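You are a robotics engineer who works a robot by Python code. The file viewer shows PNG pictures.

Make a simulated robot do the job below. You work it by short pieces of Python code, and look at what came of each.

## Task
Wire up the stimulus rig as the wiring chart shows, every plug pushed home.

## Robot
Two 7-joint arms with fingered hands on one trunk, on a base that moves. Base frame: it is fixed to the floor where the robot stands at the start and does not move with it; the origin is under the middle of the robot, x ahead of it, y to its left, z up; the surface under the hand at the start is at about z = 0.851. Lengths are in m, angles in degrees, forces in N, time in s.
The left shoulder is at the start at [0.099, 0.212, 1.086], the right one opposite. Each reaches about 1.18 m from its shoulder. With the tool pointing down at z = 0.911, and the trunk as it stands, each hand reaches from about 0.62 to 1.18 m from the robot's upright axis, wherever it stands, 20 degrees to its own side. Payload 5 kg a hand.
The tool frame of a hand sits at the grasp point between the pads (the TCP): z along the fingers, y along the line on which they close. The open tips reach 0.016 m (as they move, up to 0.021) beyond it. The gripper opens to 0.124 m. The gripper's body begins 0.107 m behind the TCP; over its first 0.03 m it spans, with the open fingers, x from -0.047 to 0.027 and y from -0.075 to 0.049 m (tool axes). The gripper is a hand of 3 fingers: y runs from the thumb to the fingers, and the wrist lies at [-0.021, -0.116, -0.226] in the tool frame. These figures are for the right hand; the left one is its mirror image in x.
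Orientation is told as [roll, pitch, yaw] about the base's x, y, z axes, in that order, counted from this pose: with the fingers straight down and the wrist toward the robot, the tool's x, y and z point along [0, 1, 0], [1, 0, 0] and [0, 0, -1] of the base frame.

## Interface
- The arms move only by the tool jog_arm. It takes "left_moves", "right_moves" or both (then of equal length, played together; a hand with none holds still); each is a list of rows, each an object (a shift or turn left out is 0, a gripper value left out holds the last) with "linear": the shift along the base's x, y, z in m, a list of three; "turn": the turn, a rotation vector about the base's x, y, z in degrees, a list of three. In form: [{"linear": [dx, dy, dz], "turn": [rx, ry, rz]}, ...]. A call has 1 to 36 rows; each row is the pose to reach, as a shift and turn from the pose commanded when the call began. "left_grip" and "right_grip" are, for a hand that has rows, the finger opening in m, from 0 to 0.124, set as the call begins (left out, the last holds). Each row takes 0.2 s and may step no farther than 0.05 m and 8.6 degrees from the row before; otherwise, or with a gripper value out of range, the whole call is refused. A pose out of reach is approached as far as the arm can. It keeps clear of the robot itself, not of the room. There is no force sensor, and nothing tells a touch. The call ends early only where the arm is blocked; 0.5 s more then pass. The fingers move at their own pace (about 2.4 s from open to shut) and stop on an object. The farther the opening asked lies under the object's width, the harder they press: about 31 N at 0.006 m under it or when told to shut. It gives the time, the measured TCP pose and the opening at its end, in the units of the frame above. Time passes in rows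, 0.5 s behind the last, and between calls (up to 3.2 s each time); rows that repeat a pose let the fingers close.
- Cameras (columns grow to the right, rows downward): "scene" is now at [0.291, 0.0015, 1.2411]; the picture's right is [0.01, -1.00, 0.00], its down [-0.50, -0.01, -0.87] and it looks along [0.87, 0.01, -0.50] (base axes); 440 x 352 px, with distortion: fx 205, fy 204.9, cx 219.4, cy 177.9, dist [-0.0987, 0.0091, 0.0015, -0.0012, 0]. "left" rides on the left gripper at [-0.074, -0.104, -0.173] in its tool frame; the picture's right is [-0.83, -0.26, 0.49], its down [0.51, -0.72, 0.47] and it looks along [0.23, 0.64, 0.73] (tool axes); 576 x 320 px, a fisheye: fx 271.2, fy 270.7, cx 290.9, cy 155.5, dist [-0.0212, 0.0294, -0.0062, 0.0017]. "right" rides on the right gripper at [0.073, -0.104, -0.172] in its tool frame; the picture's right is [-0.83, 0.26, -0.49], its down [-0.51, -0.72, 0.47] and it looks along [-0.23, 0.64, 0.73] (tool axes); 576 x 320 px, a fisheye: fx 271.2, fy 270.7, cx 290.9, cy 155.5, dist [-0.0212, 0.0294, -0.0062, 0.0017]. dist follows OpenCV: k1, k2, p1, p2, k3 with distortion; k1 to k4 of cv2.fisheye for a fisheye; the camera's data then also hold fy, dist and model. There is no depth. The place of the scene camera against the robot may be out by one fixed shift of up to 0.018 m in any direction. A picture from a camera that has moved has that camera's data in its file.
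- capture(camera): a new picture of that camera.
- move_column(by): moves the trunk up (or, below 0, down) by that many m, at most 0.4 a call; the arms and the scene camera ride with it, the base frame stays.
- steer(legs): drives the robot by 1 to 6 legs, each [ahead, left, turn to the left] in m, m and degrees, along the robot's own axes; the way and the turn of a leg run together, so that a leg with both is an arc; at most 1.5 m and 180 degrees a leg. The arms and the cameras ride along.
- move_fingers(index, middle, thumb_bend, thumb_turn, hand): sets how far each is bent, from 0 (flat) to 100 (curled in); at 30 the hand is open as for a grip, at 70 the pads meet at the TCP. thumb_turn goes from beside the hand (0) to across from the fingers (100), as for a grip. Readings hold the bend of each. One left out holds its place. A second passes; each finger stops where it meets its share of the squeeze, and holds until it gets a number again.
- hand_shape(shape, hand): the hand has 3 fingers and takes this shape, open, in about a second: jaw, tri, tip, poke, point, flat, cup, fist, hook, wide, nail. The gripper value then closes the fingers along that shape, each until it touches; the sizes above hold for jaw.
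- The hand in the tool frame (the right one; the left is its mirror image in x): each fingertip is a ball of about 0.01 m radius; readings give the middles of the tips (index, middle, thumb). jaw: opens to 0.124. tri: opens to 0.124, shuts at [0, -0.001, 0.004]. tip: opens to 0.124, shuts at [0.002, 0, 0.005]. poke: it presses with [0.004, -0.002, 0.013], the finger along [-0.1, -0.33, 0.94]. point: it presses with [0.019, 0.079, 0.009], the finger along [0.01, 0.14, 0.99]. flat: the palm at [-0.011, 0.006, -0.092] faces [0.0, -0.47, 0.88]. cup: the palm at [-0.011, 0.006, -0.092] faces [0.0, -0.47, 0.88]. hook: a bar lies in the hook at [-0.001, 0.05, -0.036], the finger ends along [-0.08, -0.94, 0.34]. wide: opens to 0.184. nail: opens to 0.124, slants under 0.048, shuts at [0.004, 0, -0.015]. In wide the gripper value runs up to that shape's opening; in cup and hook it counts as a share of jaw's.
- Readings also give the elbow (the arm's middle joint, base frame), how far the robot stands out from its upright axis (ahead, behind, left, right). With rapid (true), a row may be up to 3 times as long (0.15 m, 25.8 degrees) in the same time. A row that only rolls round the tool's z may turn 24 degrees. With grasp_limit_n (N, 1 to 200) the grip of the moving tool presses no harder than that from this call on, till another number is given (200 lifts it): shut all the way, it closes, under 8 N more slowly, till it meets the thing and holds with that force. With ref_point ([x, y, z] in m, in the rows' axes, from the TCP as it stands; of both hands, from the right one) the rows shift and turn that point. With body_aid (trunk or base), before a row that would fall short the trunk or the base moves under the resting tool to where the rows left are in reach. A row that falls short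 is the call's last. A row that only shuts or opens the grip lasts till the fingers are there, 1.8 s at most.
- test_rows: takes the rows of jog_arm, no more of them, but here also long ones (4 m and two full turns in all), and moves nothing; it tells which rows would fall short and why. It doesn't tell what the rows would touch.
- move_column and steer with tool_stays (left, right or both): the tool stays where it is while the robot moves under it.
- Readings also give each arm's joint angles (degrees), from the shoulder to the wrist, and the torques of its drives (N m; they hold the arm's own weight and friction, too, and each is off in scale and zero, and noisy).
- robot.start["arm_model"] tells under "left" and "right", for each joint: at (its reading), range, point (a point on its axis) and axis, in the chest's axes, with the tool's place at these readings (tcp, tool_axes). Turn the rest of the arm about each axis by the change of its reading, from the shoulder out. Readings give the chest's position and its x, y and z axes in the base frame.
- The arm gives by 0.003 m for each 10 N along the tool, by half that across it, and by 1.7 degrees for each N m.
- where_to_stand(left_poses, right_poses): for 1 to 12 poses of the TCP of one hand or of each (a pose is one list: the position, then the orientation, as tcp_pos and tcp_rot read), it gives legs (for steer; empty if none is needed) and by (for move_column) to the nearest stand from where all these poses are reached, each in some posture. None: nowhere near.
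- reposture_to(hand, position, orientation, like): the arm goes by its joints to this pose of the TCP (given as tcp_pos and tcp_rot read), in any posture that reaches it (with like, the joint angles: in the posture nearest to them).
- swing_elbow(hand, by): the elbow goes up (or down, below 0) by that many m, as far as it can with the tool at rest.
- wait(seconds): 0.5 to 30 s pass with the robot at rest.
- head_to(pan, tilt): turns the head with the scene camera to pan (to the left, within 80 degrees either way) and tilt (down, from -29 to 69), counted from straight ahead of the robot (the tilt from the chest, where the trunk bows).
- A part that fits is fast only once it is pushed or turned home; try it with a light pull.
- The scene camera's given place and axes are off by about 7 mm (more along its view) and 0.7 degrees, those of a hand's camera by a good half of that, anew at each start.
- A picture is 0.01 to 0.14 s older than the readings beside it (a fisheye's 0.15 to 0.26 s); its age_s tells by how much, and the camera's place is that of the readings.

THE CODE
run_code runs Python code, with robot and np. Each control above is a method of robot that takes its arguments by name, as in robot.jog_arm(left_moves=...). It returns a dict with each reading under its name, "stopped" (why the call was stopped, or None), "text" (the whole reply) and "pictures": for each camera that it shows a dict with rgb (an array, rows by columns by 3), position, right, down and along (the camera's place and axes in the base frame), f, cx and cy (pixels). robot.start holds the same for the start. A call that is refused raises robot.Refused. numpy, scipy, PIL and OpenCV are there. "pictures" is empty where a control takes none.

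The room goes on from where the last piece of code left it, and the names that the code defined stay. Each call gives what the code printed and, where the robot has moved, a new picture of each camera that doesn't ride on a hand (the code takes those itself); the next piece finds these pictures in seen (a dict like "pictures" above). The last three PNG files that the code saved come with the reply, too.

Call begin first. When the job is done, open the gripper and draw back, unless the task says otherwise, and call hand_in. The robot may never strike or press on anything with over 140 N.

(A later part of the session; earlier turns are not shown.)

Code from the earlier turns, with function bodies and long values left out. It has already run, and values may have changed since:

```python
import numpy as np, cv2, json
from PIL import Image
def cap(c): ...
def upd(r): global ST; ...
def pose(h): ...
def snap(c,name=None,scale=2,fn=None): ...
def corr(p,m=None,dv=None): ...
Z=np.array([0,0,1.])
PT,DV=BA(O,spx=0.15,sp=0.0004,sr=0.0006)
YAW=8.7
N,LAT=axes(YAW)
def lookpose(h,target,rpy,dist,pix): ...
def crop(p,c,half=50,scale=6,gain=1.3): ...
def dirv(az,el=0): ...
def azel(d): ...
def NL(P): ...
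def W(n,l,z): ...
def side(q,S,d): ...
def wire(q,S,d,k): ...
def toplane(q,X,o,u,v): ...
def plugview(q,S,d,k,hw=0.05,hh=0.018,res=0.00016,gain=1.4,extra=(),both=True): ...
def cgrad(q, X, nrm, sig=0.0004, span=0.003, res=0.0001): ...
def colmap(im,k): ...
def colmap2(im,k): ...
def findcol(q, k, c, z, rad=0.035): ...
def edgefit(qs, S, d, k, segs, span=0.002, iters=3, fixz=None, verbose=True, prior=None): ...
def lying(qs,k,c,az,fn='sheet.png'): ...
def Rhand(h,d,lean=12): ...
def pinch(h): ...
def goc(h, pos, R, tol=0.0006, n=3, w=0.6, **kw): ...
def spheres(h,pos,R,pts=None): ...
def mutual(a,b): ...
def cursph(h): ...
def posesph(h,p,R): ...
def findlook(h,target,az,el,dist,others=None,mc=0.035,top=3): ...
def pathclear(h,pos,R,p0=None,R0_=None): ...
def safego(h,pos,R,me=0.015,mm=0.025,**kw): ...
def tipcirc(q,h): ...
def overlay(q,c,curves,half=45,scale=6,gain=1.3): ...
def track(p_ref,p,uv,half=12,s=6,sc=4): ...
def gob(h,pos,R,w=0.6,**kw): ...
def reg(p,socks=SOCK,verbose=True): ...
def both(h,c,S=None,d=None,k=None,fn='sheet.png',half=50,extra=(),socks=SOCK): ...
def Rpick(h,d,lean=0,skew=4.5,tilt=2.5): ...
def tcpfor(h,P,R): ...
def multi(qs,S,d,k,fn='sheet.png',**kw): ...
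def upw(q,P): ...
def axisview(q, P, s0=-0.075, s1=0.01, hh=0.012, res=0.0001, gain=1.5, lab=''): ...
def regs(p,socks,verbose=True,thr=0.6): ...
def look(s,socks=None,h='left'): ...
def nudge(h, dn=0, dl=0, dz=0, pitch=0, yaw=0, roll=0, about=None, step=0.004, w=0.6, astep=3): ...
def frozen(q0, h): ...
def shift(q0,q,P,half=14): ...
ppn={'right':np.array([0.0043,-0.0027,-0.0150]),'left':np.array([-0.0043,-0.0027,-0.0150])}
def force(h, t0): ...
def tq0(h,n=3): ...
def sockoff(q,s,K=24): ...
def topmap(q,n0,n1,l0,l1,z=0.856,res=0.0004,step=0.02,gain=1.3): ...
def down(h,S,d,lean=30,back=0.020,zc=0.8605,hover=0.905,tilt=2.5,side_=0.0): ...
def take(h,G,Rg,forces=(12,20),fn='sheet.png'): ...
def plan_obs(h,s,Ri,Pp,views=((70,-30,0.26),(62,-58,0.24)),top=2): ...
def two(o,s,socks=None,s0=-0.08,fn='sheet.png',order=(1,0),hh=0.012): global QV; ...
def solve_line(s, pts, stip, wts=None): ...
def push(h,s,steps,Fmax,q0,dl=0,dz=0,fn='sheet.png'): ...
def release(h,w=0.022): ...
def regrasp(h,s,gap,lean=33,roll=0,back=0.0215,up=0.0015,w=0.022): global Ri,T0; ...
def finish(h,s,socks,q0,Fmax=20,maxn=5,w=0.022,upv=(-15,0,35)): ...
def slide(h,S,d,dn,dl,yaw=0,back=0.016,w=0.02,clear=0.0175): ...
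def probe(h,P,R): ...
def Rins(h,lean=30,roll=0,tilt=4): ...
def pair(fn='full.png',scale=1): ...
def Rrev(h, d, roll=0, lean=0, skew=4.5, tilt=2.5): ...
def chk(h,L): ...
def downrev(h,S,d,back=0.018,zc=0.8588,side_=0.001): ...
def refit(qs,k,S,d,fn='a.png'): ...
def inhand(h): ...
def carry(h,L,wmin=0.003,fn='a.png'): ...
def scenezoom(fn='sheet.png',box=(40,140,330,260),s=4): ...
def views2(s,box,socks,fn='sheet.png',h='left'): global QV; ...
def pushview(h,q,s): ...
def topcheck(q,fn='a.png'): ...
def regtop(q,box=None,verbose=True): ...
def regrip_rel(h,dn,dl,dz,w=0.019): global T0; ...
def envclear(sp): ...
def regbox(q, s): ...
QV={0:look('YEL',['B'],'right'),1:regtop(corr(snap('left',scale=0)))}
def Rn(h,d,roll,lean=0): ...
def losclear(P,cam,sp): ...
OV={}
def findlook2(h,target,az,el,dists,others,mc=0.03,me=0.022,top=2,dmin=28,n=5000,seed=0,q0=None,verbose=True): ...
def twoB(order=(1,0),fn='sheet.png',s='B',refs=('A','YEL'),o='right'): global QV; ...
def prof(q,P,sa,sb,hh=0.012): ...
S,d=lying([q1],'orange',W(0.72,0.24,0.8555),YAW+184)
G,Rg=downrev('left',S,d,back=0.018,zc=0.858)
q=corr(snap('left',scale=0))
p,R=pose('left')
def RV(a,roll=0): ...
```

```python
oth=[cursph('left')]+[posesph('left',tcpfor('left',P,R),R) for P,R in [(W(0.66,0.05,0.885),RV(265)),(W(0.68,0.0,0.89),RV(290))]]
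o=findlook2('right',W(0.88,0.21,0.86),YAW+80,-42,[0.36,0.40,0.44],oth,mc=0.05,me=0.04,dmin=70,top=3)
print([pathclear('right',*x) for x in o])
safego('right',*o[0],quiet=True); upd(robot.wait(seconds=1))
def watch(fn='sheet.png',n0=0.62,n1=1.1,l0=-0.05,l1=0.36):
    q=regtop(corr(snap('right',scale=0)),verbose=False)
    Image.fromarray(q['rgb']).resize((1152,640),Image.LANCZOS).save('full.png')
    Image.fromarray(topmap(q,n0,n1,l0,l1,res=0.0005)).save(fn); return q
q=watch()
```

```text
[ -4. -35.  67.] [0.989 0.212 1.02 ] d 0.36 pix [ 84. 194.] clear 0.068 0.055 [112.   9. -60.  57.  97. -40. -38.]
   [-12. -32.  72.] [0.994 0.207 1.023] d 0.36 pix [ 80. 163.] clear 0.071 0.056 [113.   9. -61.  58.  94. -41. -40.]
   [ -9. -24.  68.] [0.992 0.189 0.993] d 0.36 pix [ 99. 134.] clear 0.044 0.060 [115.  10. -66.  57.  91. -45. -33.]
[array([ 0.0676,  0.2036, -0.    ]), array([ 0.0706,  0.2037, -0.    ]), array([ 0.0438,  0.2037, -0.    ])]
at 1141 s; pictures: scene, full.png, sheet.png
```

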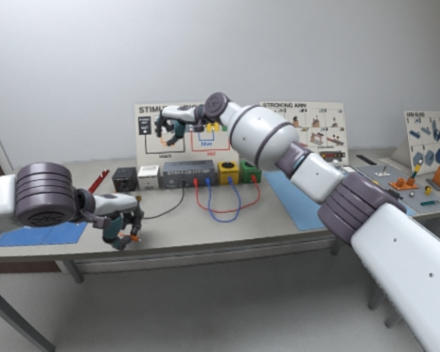

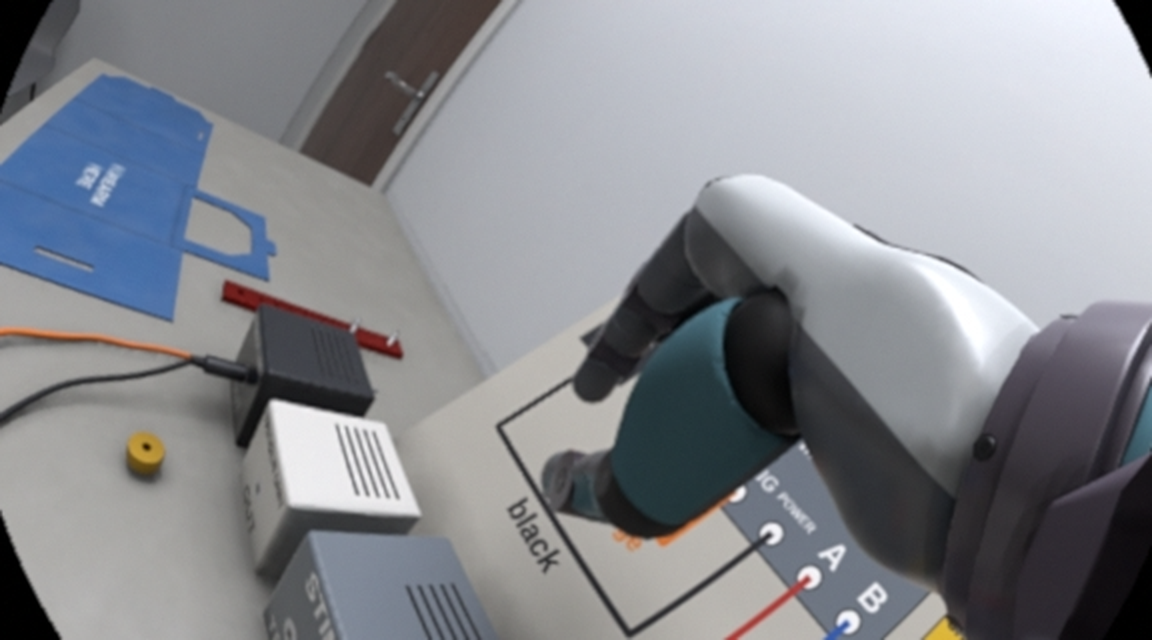

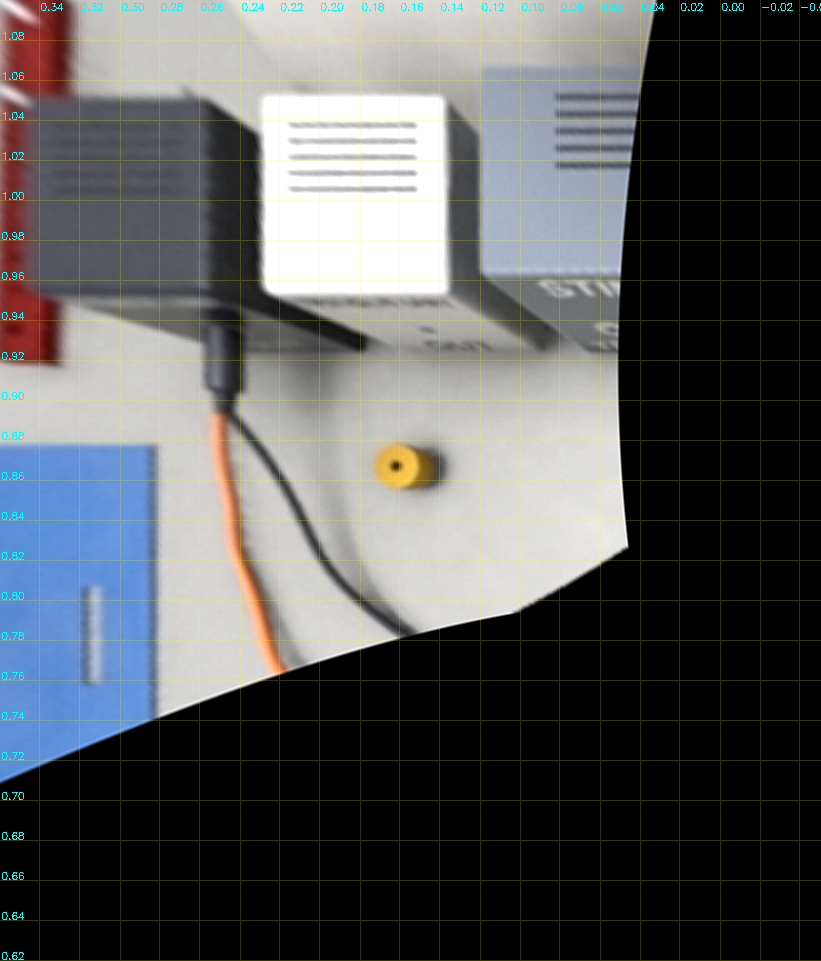

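```python
Lp=[(W(0.67,0.18,0.95),RV(222)),(W(0.68,0.225,1.02),RV(200)),(W(0.68,0.225,1.07),RV(200)),(W(0.68,0.225,1.12),RV(200)),(W(0.68,0.225,1.17),RV(200))]
chk('left',[(tcpfor('left',P,R),R) for P,R in Lp])
print([round(mutual(posesph('left',tcpfor('left',P,R),R),cursph('right')),3) for P,R in Lp])
carry('left',Lp[:3],wmin=0.002); q=watch()
```

```text
[0.6754 0.1808 0.9351] [  0.  -3. -35.] err 0.0000 [120.  78. -81. 126.  82. -56.  16.] elbow [0.2268 0.6718 1.1202]
[0.6853 0.2237 1.0051] [ -0.  -2. -57.] err 0.0000 [124.  78. -77. 114. 109. -65. -22.] elbow [0.226 0.672 1.132]
[0.6853 0.2237 1.0551] [ -0.  -2. -57.] err 0.0000 [127.  76. -74. 113. 111. -70. -20.] elbow [0.2363 0.6686 1.1423]
[0.6853 0.2237 1.1051] [ -0.  -2. -57.] err 0.0000 [131.  75. -72. 110. 113. -74. -18.] elbow [0.2496 0.6635 1.1542]
[0.6853 0.2237 1.1551] [ -0.  -2. -57.] err 0.0000 [135.  72. -70. 107. 114. -79. -17.] elbow [0.2652 0.6566 1.1684]
every row is in reach
[np.float64(0.199), np.float64(0.217), np.float64(0.221), np.float64(0.231), np.float64(0.248)]
left NL [0.6772 0.1816 0.9355] err mm [1.6 1.  0.4] deg [-0.   0.1 -0. ] tq [20.82, 4.0, 16.23, -1.64, 0.06, 1.2, 0.11]
   w 0.0037 [118.2, 77.7, -78.8, 125.3, 82.3, -56.7, 15.4]
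left NL [0.6892 0.2271 1.0057] err mm [3.3 3.9 0.6] deg [-0.1  0.1 -0.1] tq [22.3, 3.25, 16.65, -2.37, 0.71, 1.13, 0.11]
   w 0.0037 [120.2, 77.5, -72.2, 113.5, 108.9, -65.9, -21.8]
left NL [0.689  0.2215 1.0558] err mm [ 4.  -1.6  0.7] deg [-0.1  0.1 -0.1] tq [22.14, 1.71, 16.37, -3.01, 0.72, 1.15, 0.08]
   w 0.0037 [122.8, 75.7, -69.0, 112.0, 110.2, -70.8, -19.5]
at 1148 s; pictures: scene, a.png, full.png, sheet.png
```

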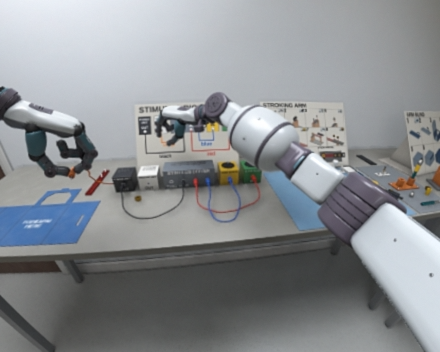

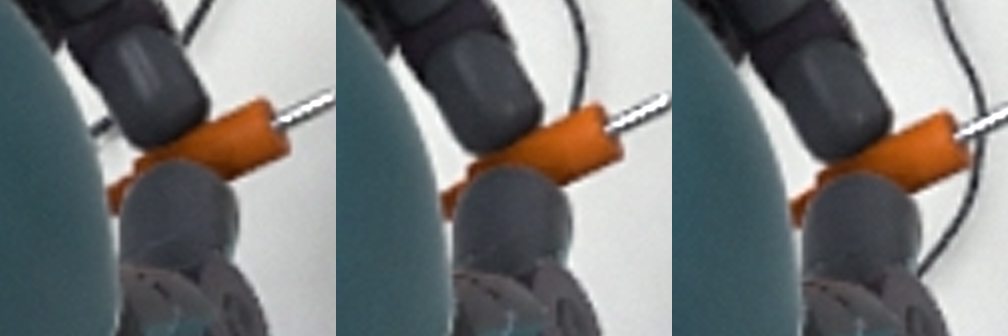

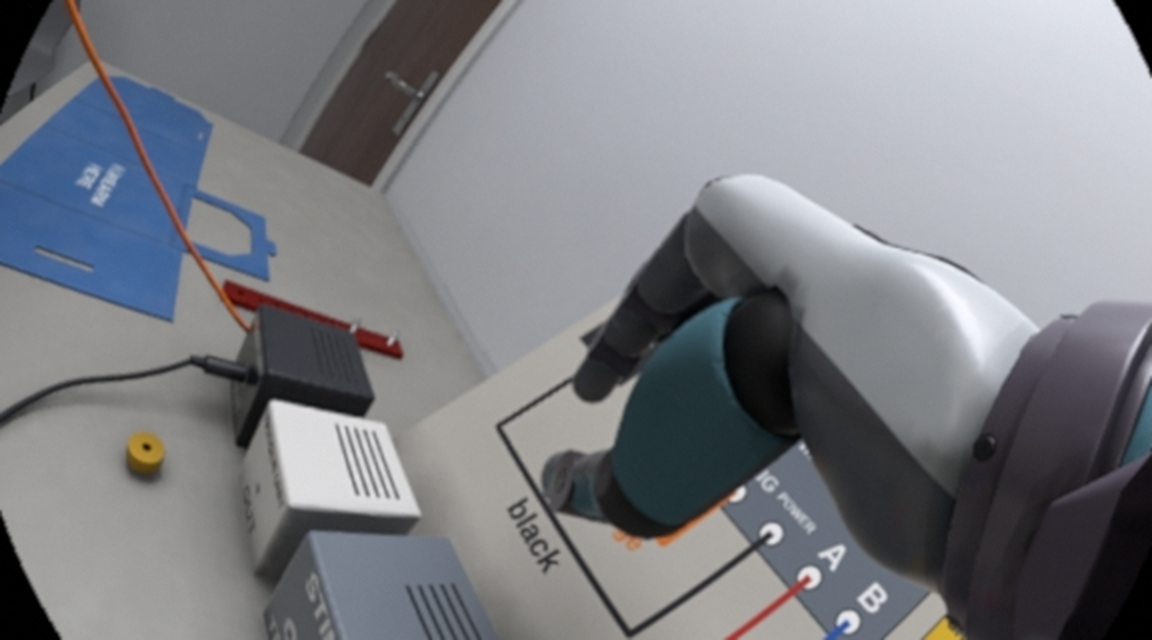

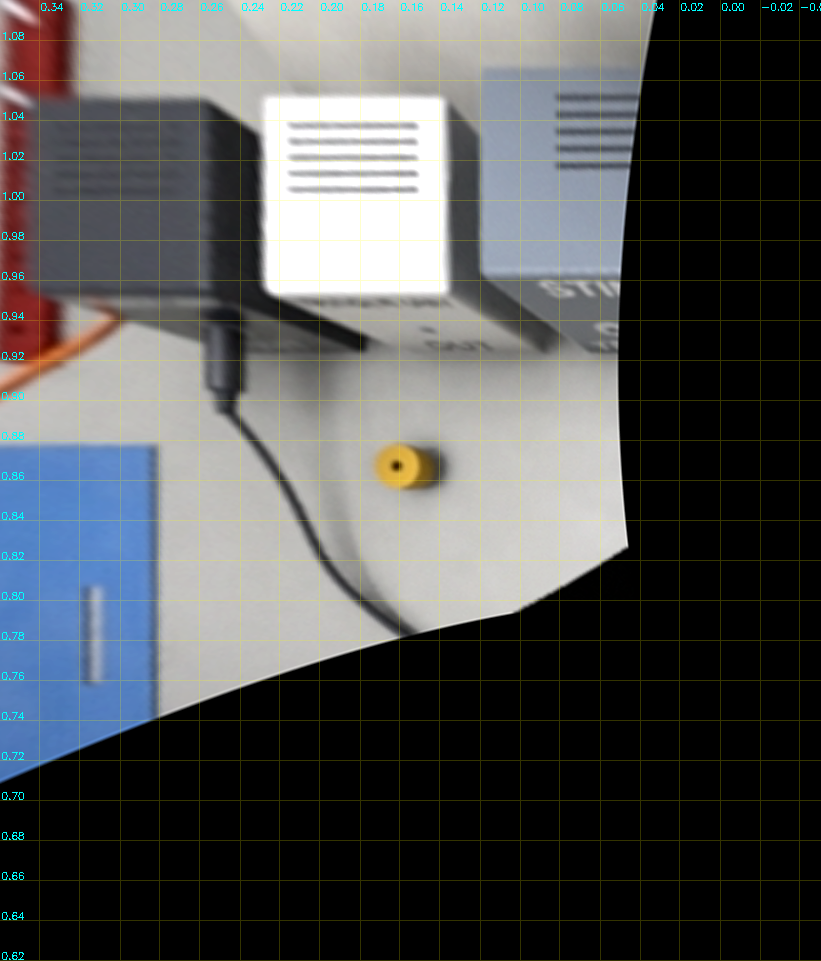

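```python
ims=[]
for P,R in [(W(0.675,0.235,1.12),RV(195)),(W(0.67,0.24,1.16),RV(190))]:
    carry('left',[(P,R)],wmin=0.002); ims.append(cap('right')['rgb'][:, :300])
Image.fromarray(np.hstack(ims)).resize((1200,640),Image.LANCZOS).save('full.png')
scenezoom('sheet.png',box=(0,90,220,260),s=5)
```

```text
left NL [0.6836 0.2325 1.1066] err mm [ 3.5 -0.3  1.5] deg [-0.1 -0.  -0.1] tq [23.27, 0.49, 15.89, -3.31, 0.81, 1.08, 0.09]
   w 0.0037 [125.1, 74.0, -65.3, 108.3, 115.2, -77.8, -23.9]
left NL [0.6773 0.2381 1.1458] err mm [2.2 0.6 0.7] deg [-0.1  0.1 -0. ] tq [23.84, -0.3, 15.3, -3.35, 0.88, 1.04, 0.07]
   w 0.0037 [127.0, 71.9, -62.7, 104.8, 118.7, -83.7, -27.3]
at 1152 s; pictures: scene, a.png, full.png, sheet.png
```

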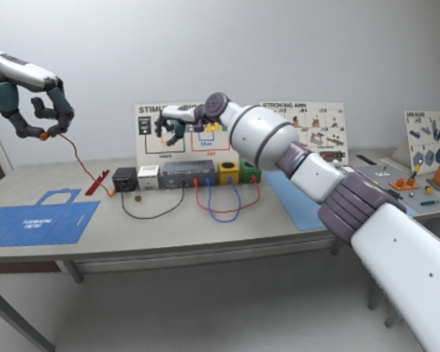

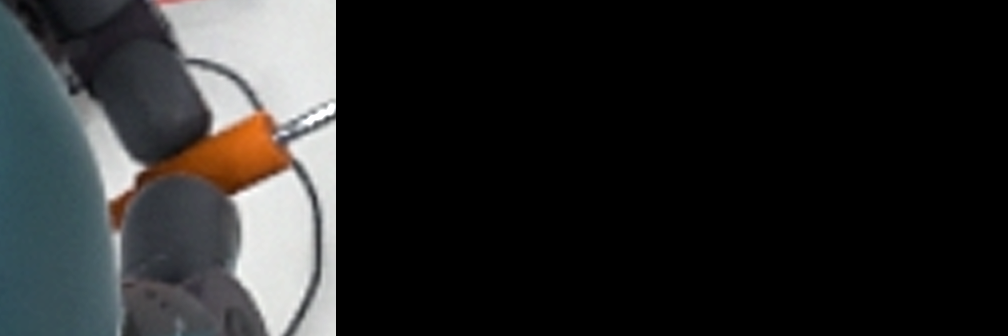

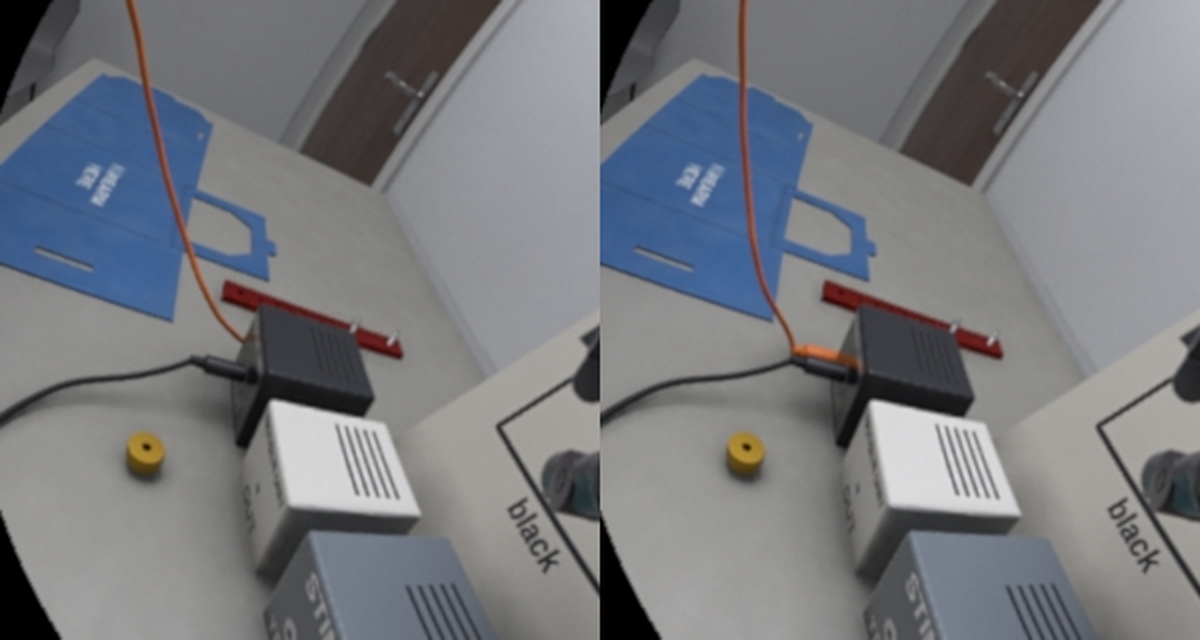

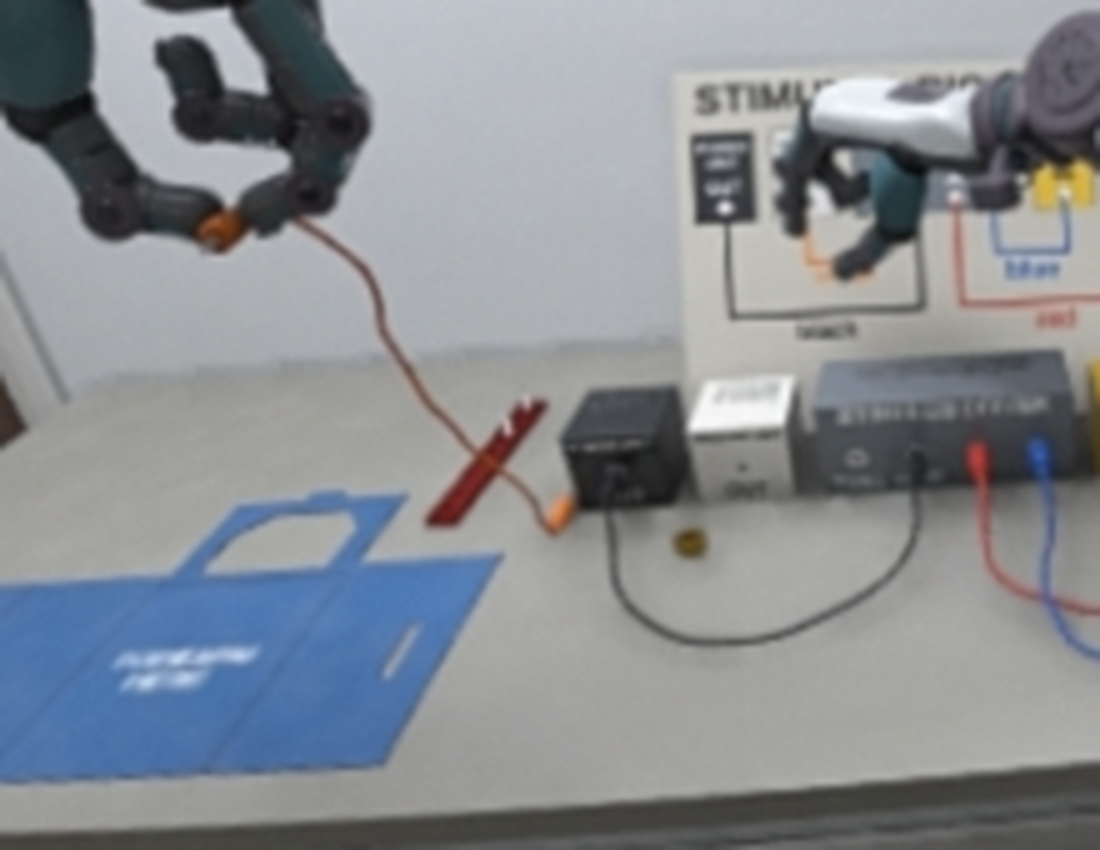

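```python
ims=[]
Lp=[(W(0.655,0.24,1.18),RV(190)),(W(0.635,0.24,1.195),RV(190))]
chk('left',[(tcpfor('left',P,R),R) for P,R in Lp])
for P,R in Lp:
    carry('left',[(P,R)],wmin=0.002); ims.append(cap('right')['rgb'][:, :300])
q=watch('a.png',0.7,1.0,0.1,0.36)
Image.fromarray(np.hstack(ims)).resize((1200,640),Image.LANCZOS).save('full.png')
scenezoom('sheet.png',box=(0,70,220,260),s=5)
```

```text
[0.66   0.2378 1.1651] [  0.  -2. -67.] err 0.0000 [129.  72. -62. 106. 120. -85. -25.] elbow [0.2649 0.6579 1.1549]
[0.64   0.2378 1.1801] [  0.  -2. -67.] err 0.0000 [130.  73. -61. 108. 121. -86. -23.] elbow [0.2571 0.6605 1.1587]
every row is in reach
left NL [0.6619 0.2365 1.1653] err mm [ 2.1 -1.   0.2] deg [-0.1  0.1 -0. ] tq [23.02, -0.9, 14.84, -3.87, 0.82, 1.06, 0.09]
   w 0.0037 [128.2, 72.1, -61.3, 105.8, 119.6, -85.3, -25.3]
left NL [0.6396 0.2379 1.1799] err mm [-0.4 -0.  -0.2] deg [-0.1 -0.  -0.1] tq [22.05, -1.62, 14.49, -4.44, 0.81, 1.09, 0.06]
   w 0.0037 [129.1, 73.1, -59.9, 107.8, 120.8, -86.4, -23.2]
at 1155 s; pictures: scene, a.png, full.png, sheet.png
```

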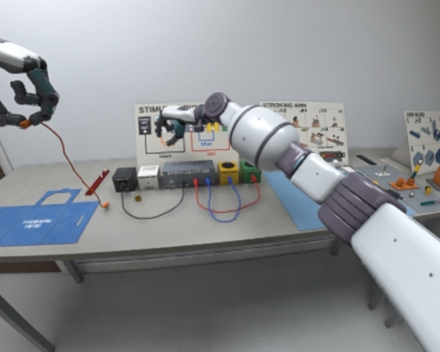

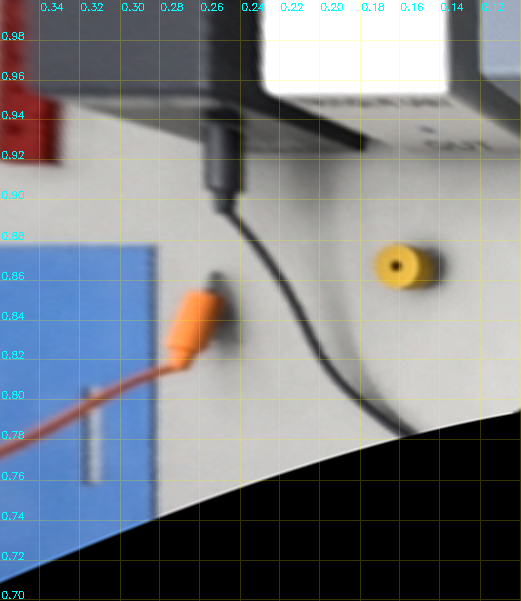

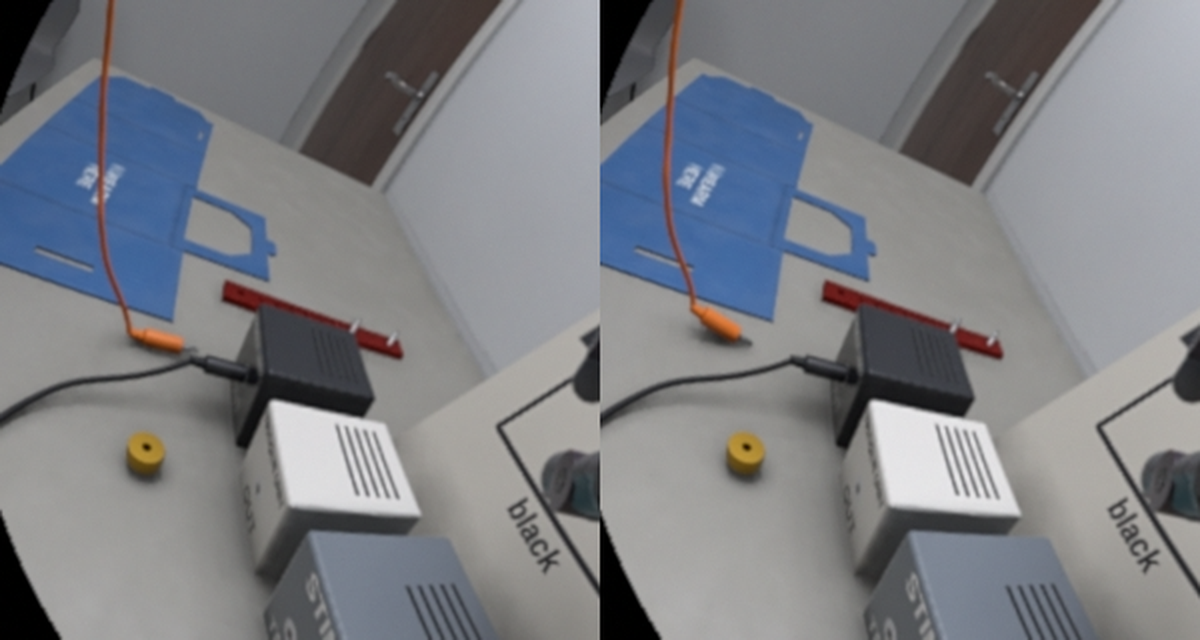

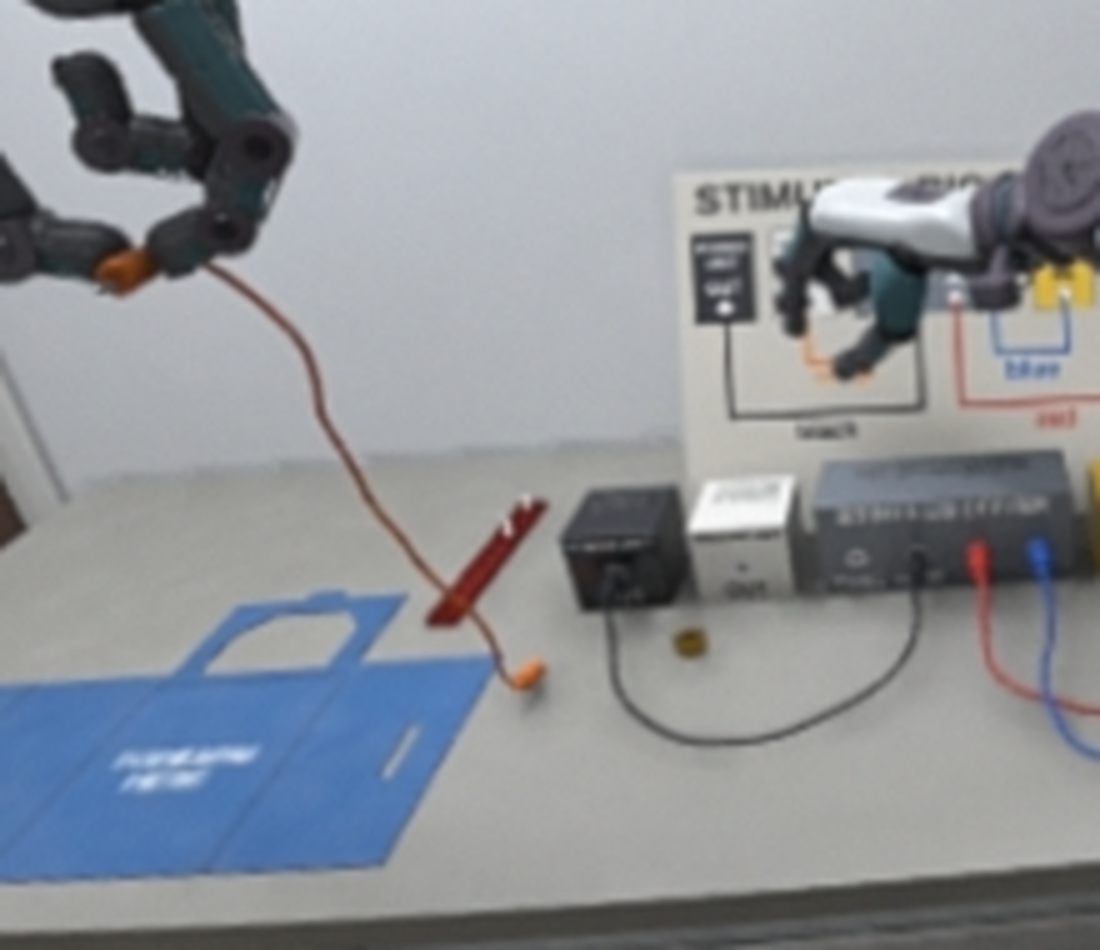

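```python
Lp=[(W(0.605,0.23,1.19),RV(190)),(W(0.575,0.22,1.185),RV(195))]
chk('left',[(tcpfor('left',P,R),R) for P,R in Lp])
carry('left',Lp,wmin=0.002)
q=watch('sheet.png',0.7,1.0,0.1,0.36)
Lay=[(W(0.60,0.125,1.125),RV(225)),(W(0.665,0.04,1.06),RV(270)),(W(0.75,0.015,0.99),RV(310)),(W(0.82,0.04,0.925),RV(345,-10)),(W(0.872,0.044,0.88),RV(360,-20))]
chk('left',[(tcpfor('left',P,R),R) for P,R in Lay])
```

```text
[0.61   0.2278 1.1751] [  0.  -2. -67.] err 0.0000 [129.  75. -59. 113. 122. -85. -21.] elbow [0.2417 0.6661 1.1556]
[0.5802 0.2183 1.1701] [  0.  -3. -62.] err 0.0000 [130.  78. -59. 119. 120. -82. -13.] elbow [0.2187 0.6731 1.1554]
every row is in reach
left NL [0.6088 0.2272 1.1747] err mm [-1.1 -0.8 -0.4] deg [-0.1 -0.   0. ] tq [20.06, -1.41, 14.12, -5.19, 0.71, 1.15, 0.07]
   w 0.0037 [128.6, 75.1, -58.8, 112.8, 121.7, -85.0, -20.4]
left NL [0.581  0.2172 1.1693] err mm [ 1.  -0.9 -0.8] deg [-0.   0.  -0.1] tq [17.9, -1.61, 13.52, -6.14, 0.6, 1.19, 0.04]
   w 0.0037 [128.7, 77.7, -57.9, 118.7, 119.9, -82.4, -12.9]
[0.6053 0.1261 1.1101] [ -0.  -2. -32.] err 0.0001 [130.  71. -65. 130.  92. -77.  31.] elbow [0.2778 0.6524 1.1574]
[0.668  0.0445 1.0451] [ 0. -2. 13.] err 0.0001 [ 130.   50.  -76.  129.   64. -101.   85.] elbow [0.4222 0.5565 1.1675]
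[0.7494 0.0204 0.9751] [ 0. -2. 53.] err 0.0000 [ 132.   36.  -90.  111.   64. -115.  120.] elbow [0.497  0.4628 1.1762]
[0.8157 0.0415 0.9098] [ 1.  7. 88.] err 0.0000 [ 127.   32.  -91.   90.   76. -115.  142.] elbow [0.5153 0.4354 1.1459]
[0.8675 0.0417 0.865 ] [  2.  17. 103.] err 0.0000 [ 122.   31.  -88.   78.   79. -108.  148.] elbow [0.5201 0.4269 1.1102]
left hand would fall short: row 5 (row 5: the arm would meet the other arm; short by 0.053 m and 16.0 degrees; another posture of the arm reaches the last pose; with body_aid the robot looks for a place from which the rows are in reach)
at 1159 s; pictures: scene, a.png, full.png, sheet.png
```

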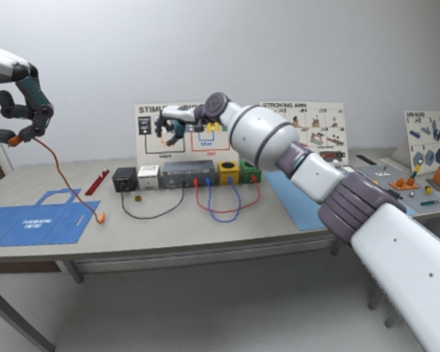

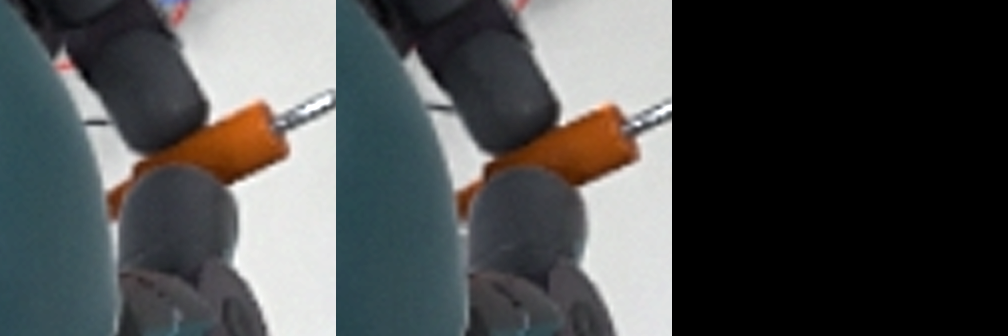

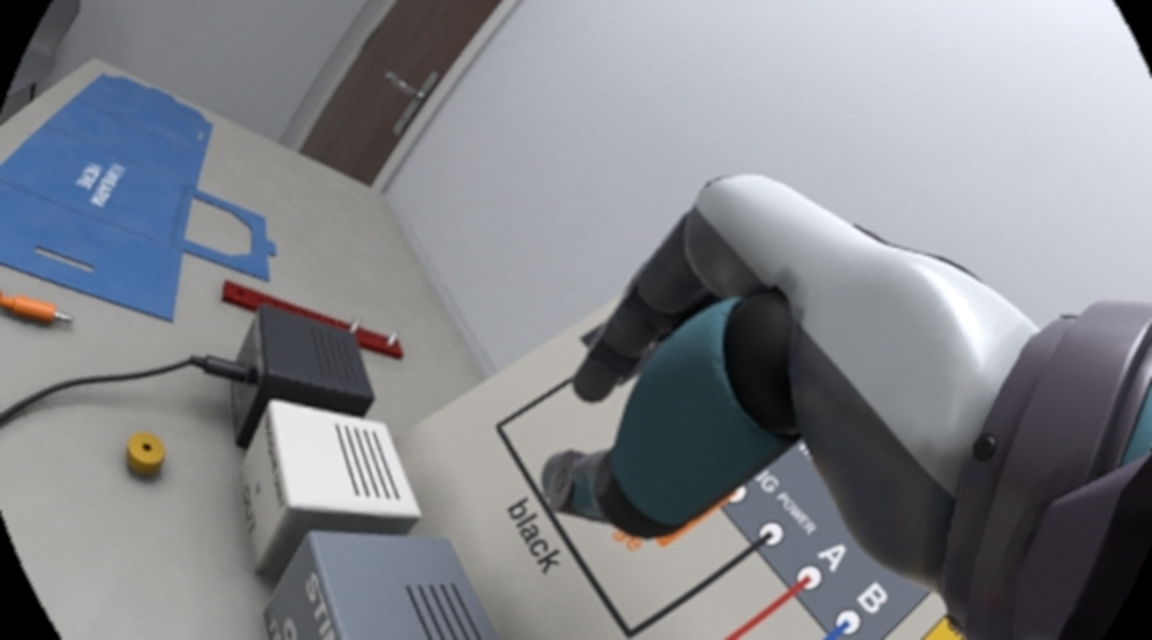

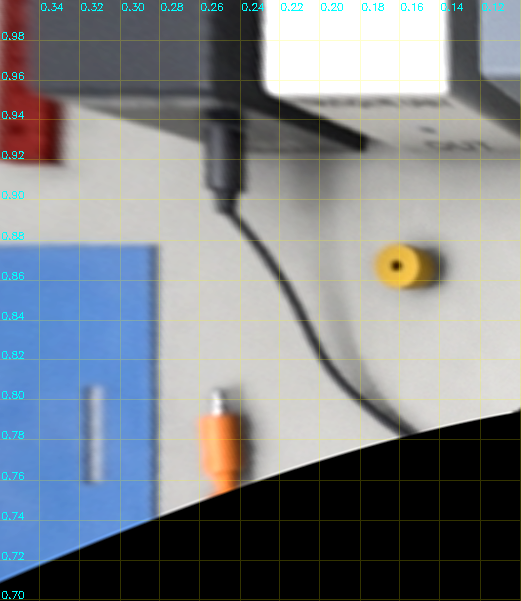

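```python
safego('right',W(0.93,-0.25,1.04),[-10,-40,60],quiet=True)
chk('left',[(tcpfor('left',P,R),R) for P,R in Lay])
ims=[]
for P,R in Lay[:2]:
    carry('left',[(P,R)],wmin=0.002); ims.append(cap('scene')['rgb'][90:270,0:260])
Image.fromarray(np.hstack(ims)).resize((1560,540),Image.LANCZOS).save('sheet.png')
Image.fromarray(cap('left')['rgb']).resize((1152,640),Image.LANCZOS).save('full.png')
```

```text
[0.6053 0.1261 1.1101] [ -0.  -2. -32.] err 0.0001 [132.  71. -68. 130.  92. -76.  31.] elbow [0.2759 0.6543 1.1636]
[0.668  0.0445 1.0451] [ 0. -2. 13.] err 0.0001 [ 132.   50.  -79.  129.   65. -100.   86.] elbow [0.4202 0.5584 1.1785]
[0.7494 0.0204 0.9751] [ 0. -2. 53.] err 0.0000 [ 132.   36.  -90.  111.   64. -115.  120.] elbow [0.4978 0.463  1.176 ]
[0.8157 0.0415 0.9098] [ 1.  7. 88.] err 0.0000 [ 127.   32.  -91.   90.   76. -115.  142.] elbow [0.5159 0.4358 1.146 ]
[0.8675 0.0417 0.865 ] [  2.  17. 103.] err 0.0000 [ 122.   31.  -88.   78.   79. -108.  148.] elbow [0.5205 0.4274 1.1103]
every row is in reach
left NL [0.6075 0.1268 1.1085] err mm [ 2.   1.  -1.6] deg [-0.2  0.   0.4] tq [21.01, -1.36, 13.56, -6.77, -0.29, 1.13, 0.03]
   w 0.0037 [130.1, 70.9, -65.5, 130.4, 91.5, -77.0, 31.0]
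left NL [0.6698 0.0446 1.0457] err mm [1.7 0.3 0.6] deg [ 0.2 -0.1 -0.2] tq [29.61, 0.52, 14.9, -4.62, -1.0, 0.22, 0.05]
   w 0.0034 [129.0, 49.9, -75.0, 128.7, 63.7, -102.1, 84.8]
at 1170 s; pictures: scene, a.png, sheet.png, full.png
```

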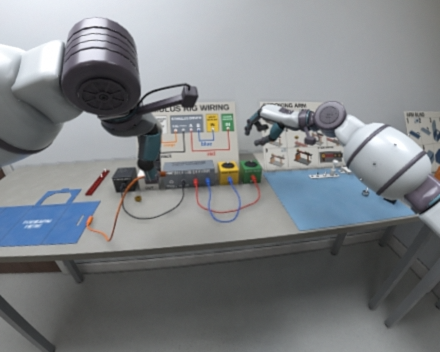

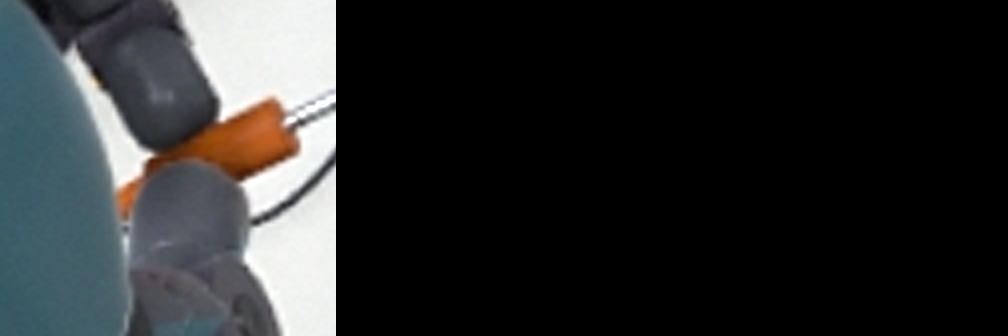

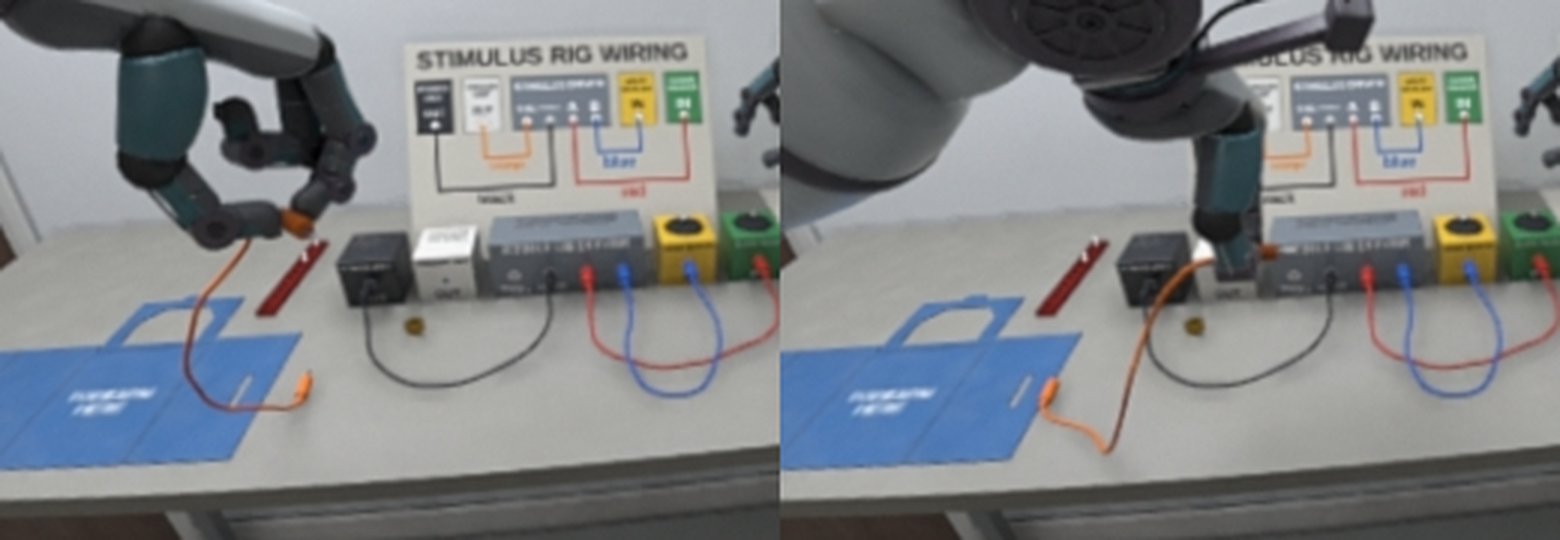

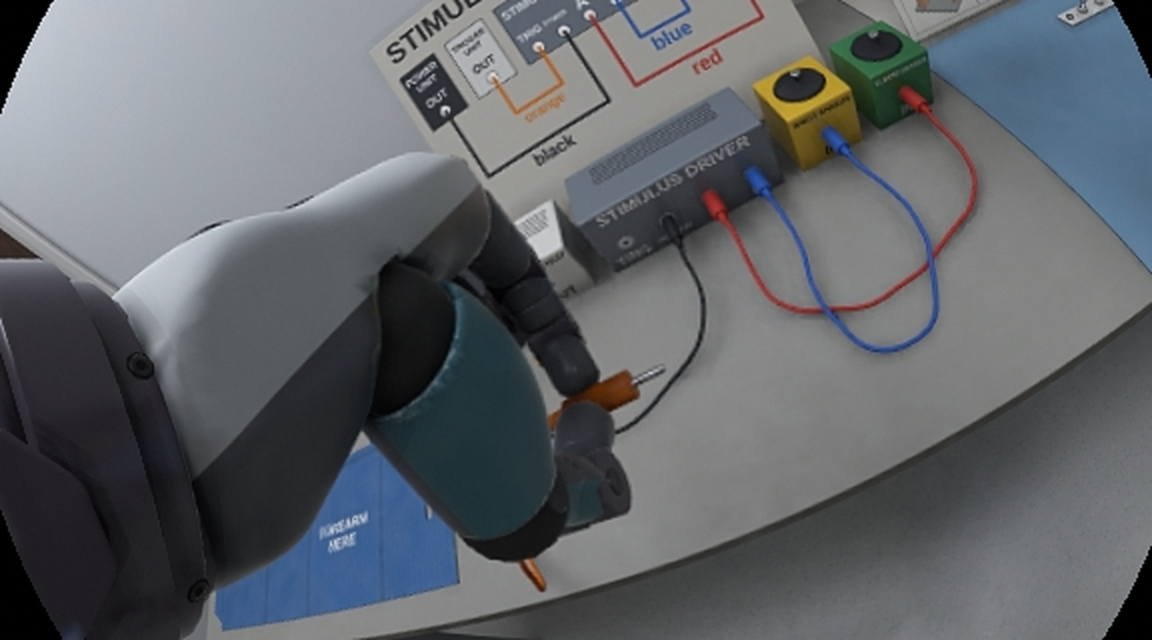

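```python
Ri=RV(360,-20); Pp=PT['TRIG']-N*0.055
carry('left',Lay[2:4]+[(Pp+Z*0.008,Ri)],wmin=0.002)
oth=[cursph('left'),posesph('left',tcpfor('left',Pp+N*0.035,Ri),Ri)]
Ptip=PT['TRIG']-N*0.01
for az,el in [(82,-18),(86,-20)]:
    print(az,el,'los',losclear(Ptip,Ptip-dirv(YAW+az,el)*0.3,cursph('left'))); OV[az,el]=findlook2('right',Ptip,YAW+az,el,[0.22,0.26,0.30,0.34,0.38],oth,dmin=40)
scenezoom('sheet.png',box=(40,120,300,270),s=5)
```

```text
left NL [0.7508 0.0195 0.9749] err mm [ 1.5 -0.7 -0.2] deg [-0.1 -0.1 -0. ] tq [36.59, 1.13, 16.48, -2.84, -0.85, -0.57, 0.08]
   w 0.0034 [129.3, 35.7, -87.3, 110.7, 61.8, -116.3, 119.2]
left NL [0.817  0.0419 0.9103] err mm [1.3 0.6 0.5] deg [ 0.1 -0.3 -0.2] tq [40.78, 1.42, 16.53, -2.45, -0.55, -0.76, 0.01]
   w 0.004 [127.2, 32.2, -91.0, 90.4, 75.2, -115.0, 142.1]
left NL [0.8669 0.0406 0.8724] err mm [ 2.4 -0.7 -0.7] deg [ 0.   0.1 -0. ] tq [43.31, 0.81, 15.75, -3.04, -0.31, -0.66, 0.03]
   w 0.004 [130.3, 30.7, -99.0, 78.6, 87.7, -102.8, 149.2]
82 -18 los 0.025576523580461162
   [-21. -56.  85.] [1.053 0.023 0.997] d 0.34 pix [ 78. 151.] clear 0.030 0.104 [101.  12. -34.  43. 124. -55. -90.]
   [-22. -51.  81.] [ 1.067 -0.028  0.995] d 0.38 pix [ 76. 116.] clear 0.026 0.150 [102.  16. -36.  46. 121. -52. -87.]
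86 -20 los 0.02786673850953486
   [-30. -48. 104.] [1.034 0.094 0.985] d 0.3 pix [116. 149.] clear 0.028 0.032 [ 109.    4.  -38.   28.  124.  -68. -103.]
   [-44. -51. 102.] [1.074 0.025 1.033] d 0.34 pix [ 55. 104.] clear 0.028 0.102 [ 104.   10.  -32.   40.  122.  -56. -104.]
at 1179 s; pictures: scene, a.png, sheet.png
```

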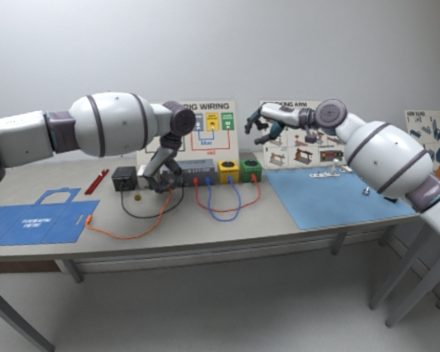

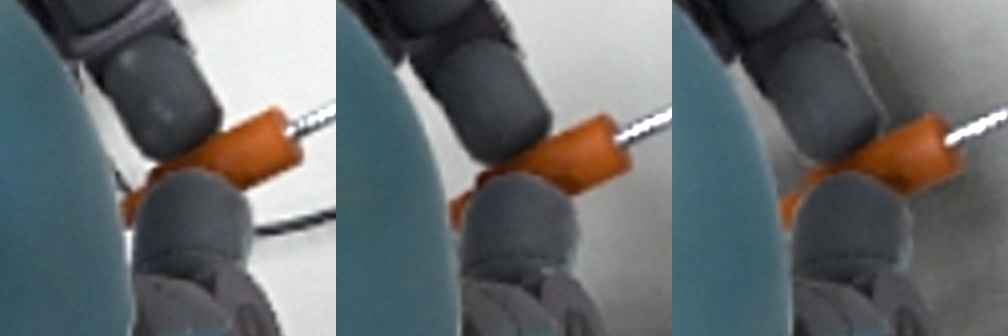

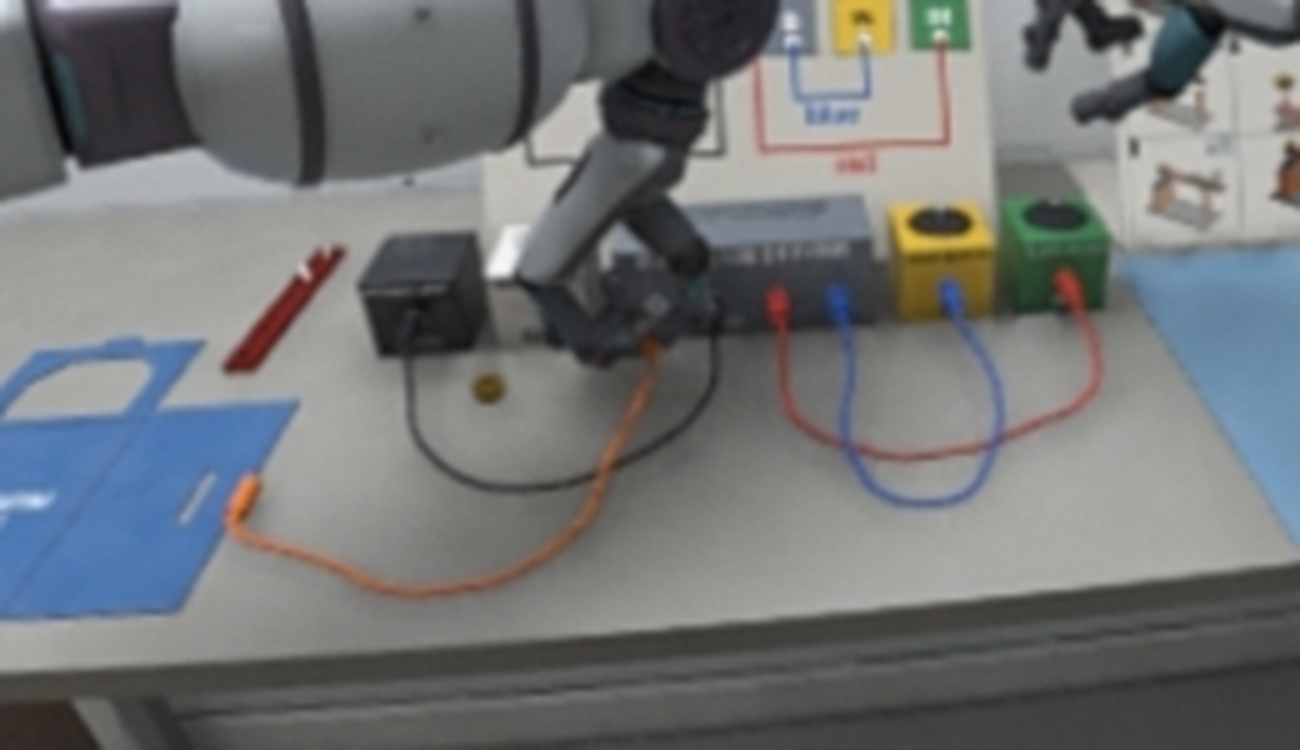

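```python
safego('right',*OV[82,-18][0],quiet=True); upd(robot.wait(seconds=1.2))
socks=['TRIG','WHT']
views2('TRIG','DRV',socks)
Image.fromarray(np.hstack([QV[0]['rgb'],QV[1]['rgb']])).save('full.png')
Image.fromarray(np.vstack([np.hstack([axisview(QV[i],PT[x],s0=-0.04,lab=x,gain=2.0) for x in ('POWER','A','B')]) for i in (0,1)])).save('a.png')
```

```text
TRIG score 0.86 [ 0.18 -0.29]
   WHT score 0.71 None
  top [('DRV', 1), ('WHT', -1)] shift l,z mm [2.02 0.65] res [ 0.03 -0.04]
at 1182 s; pictures: scene, sheet.png, full.png, a.png
```

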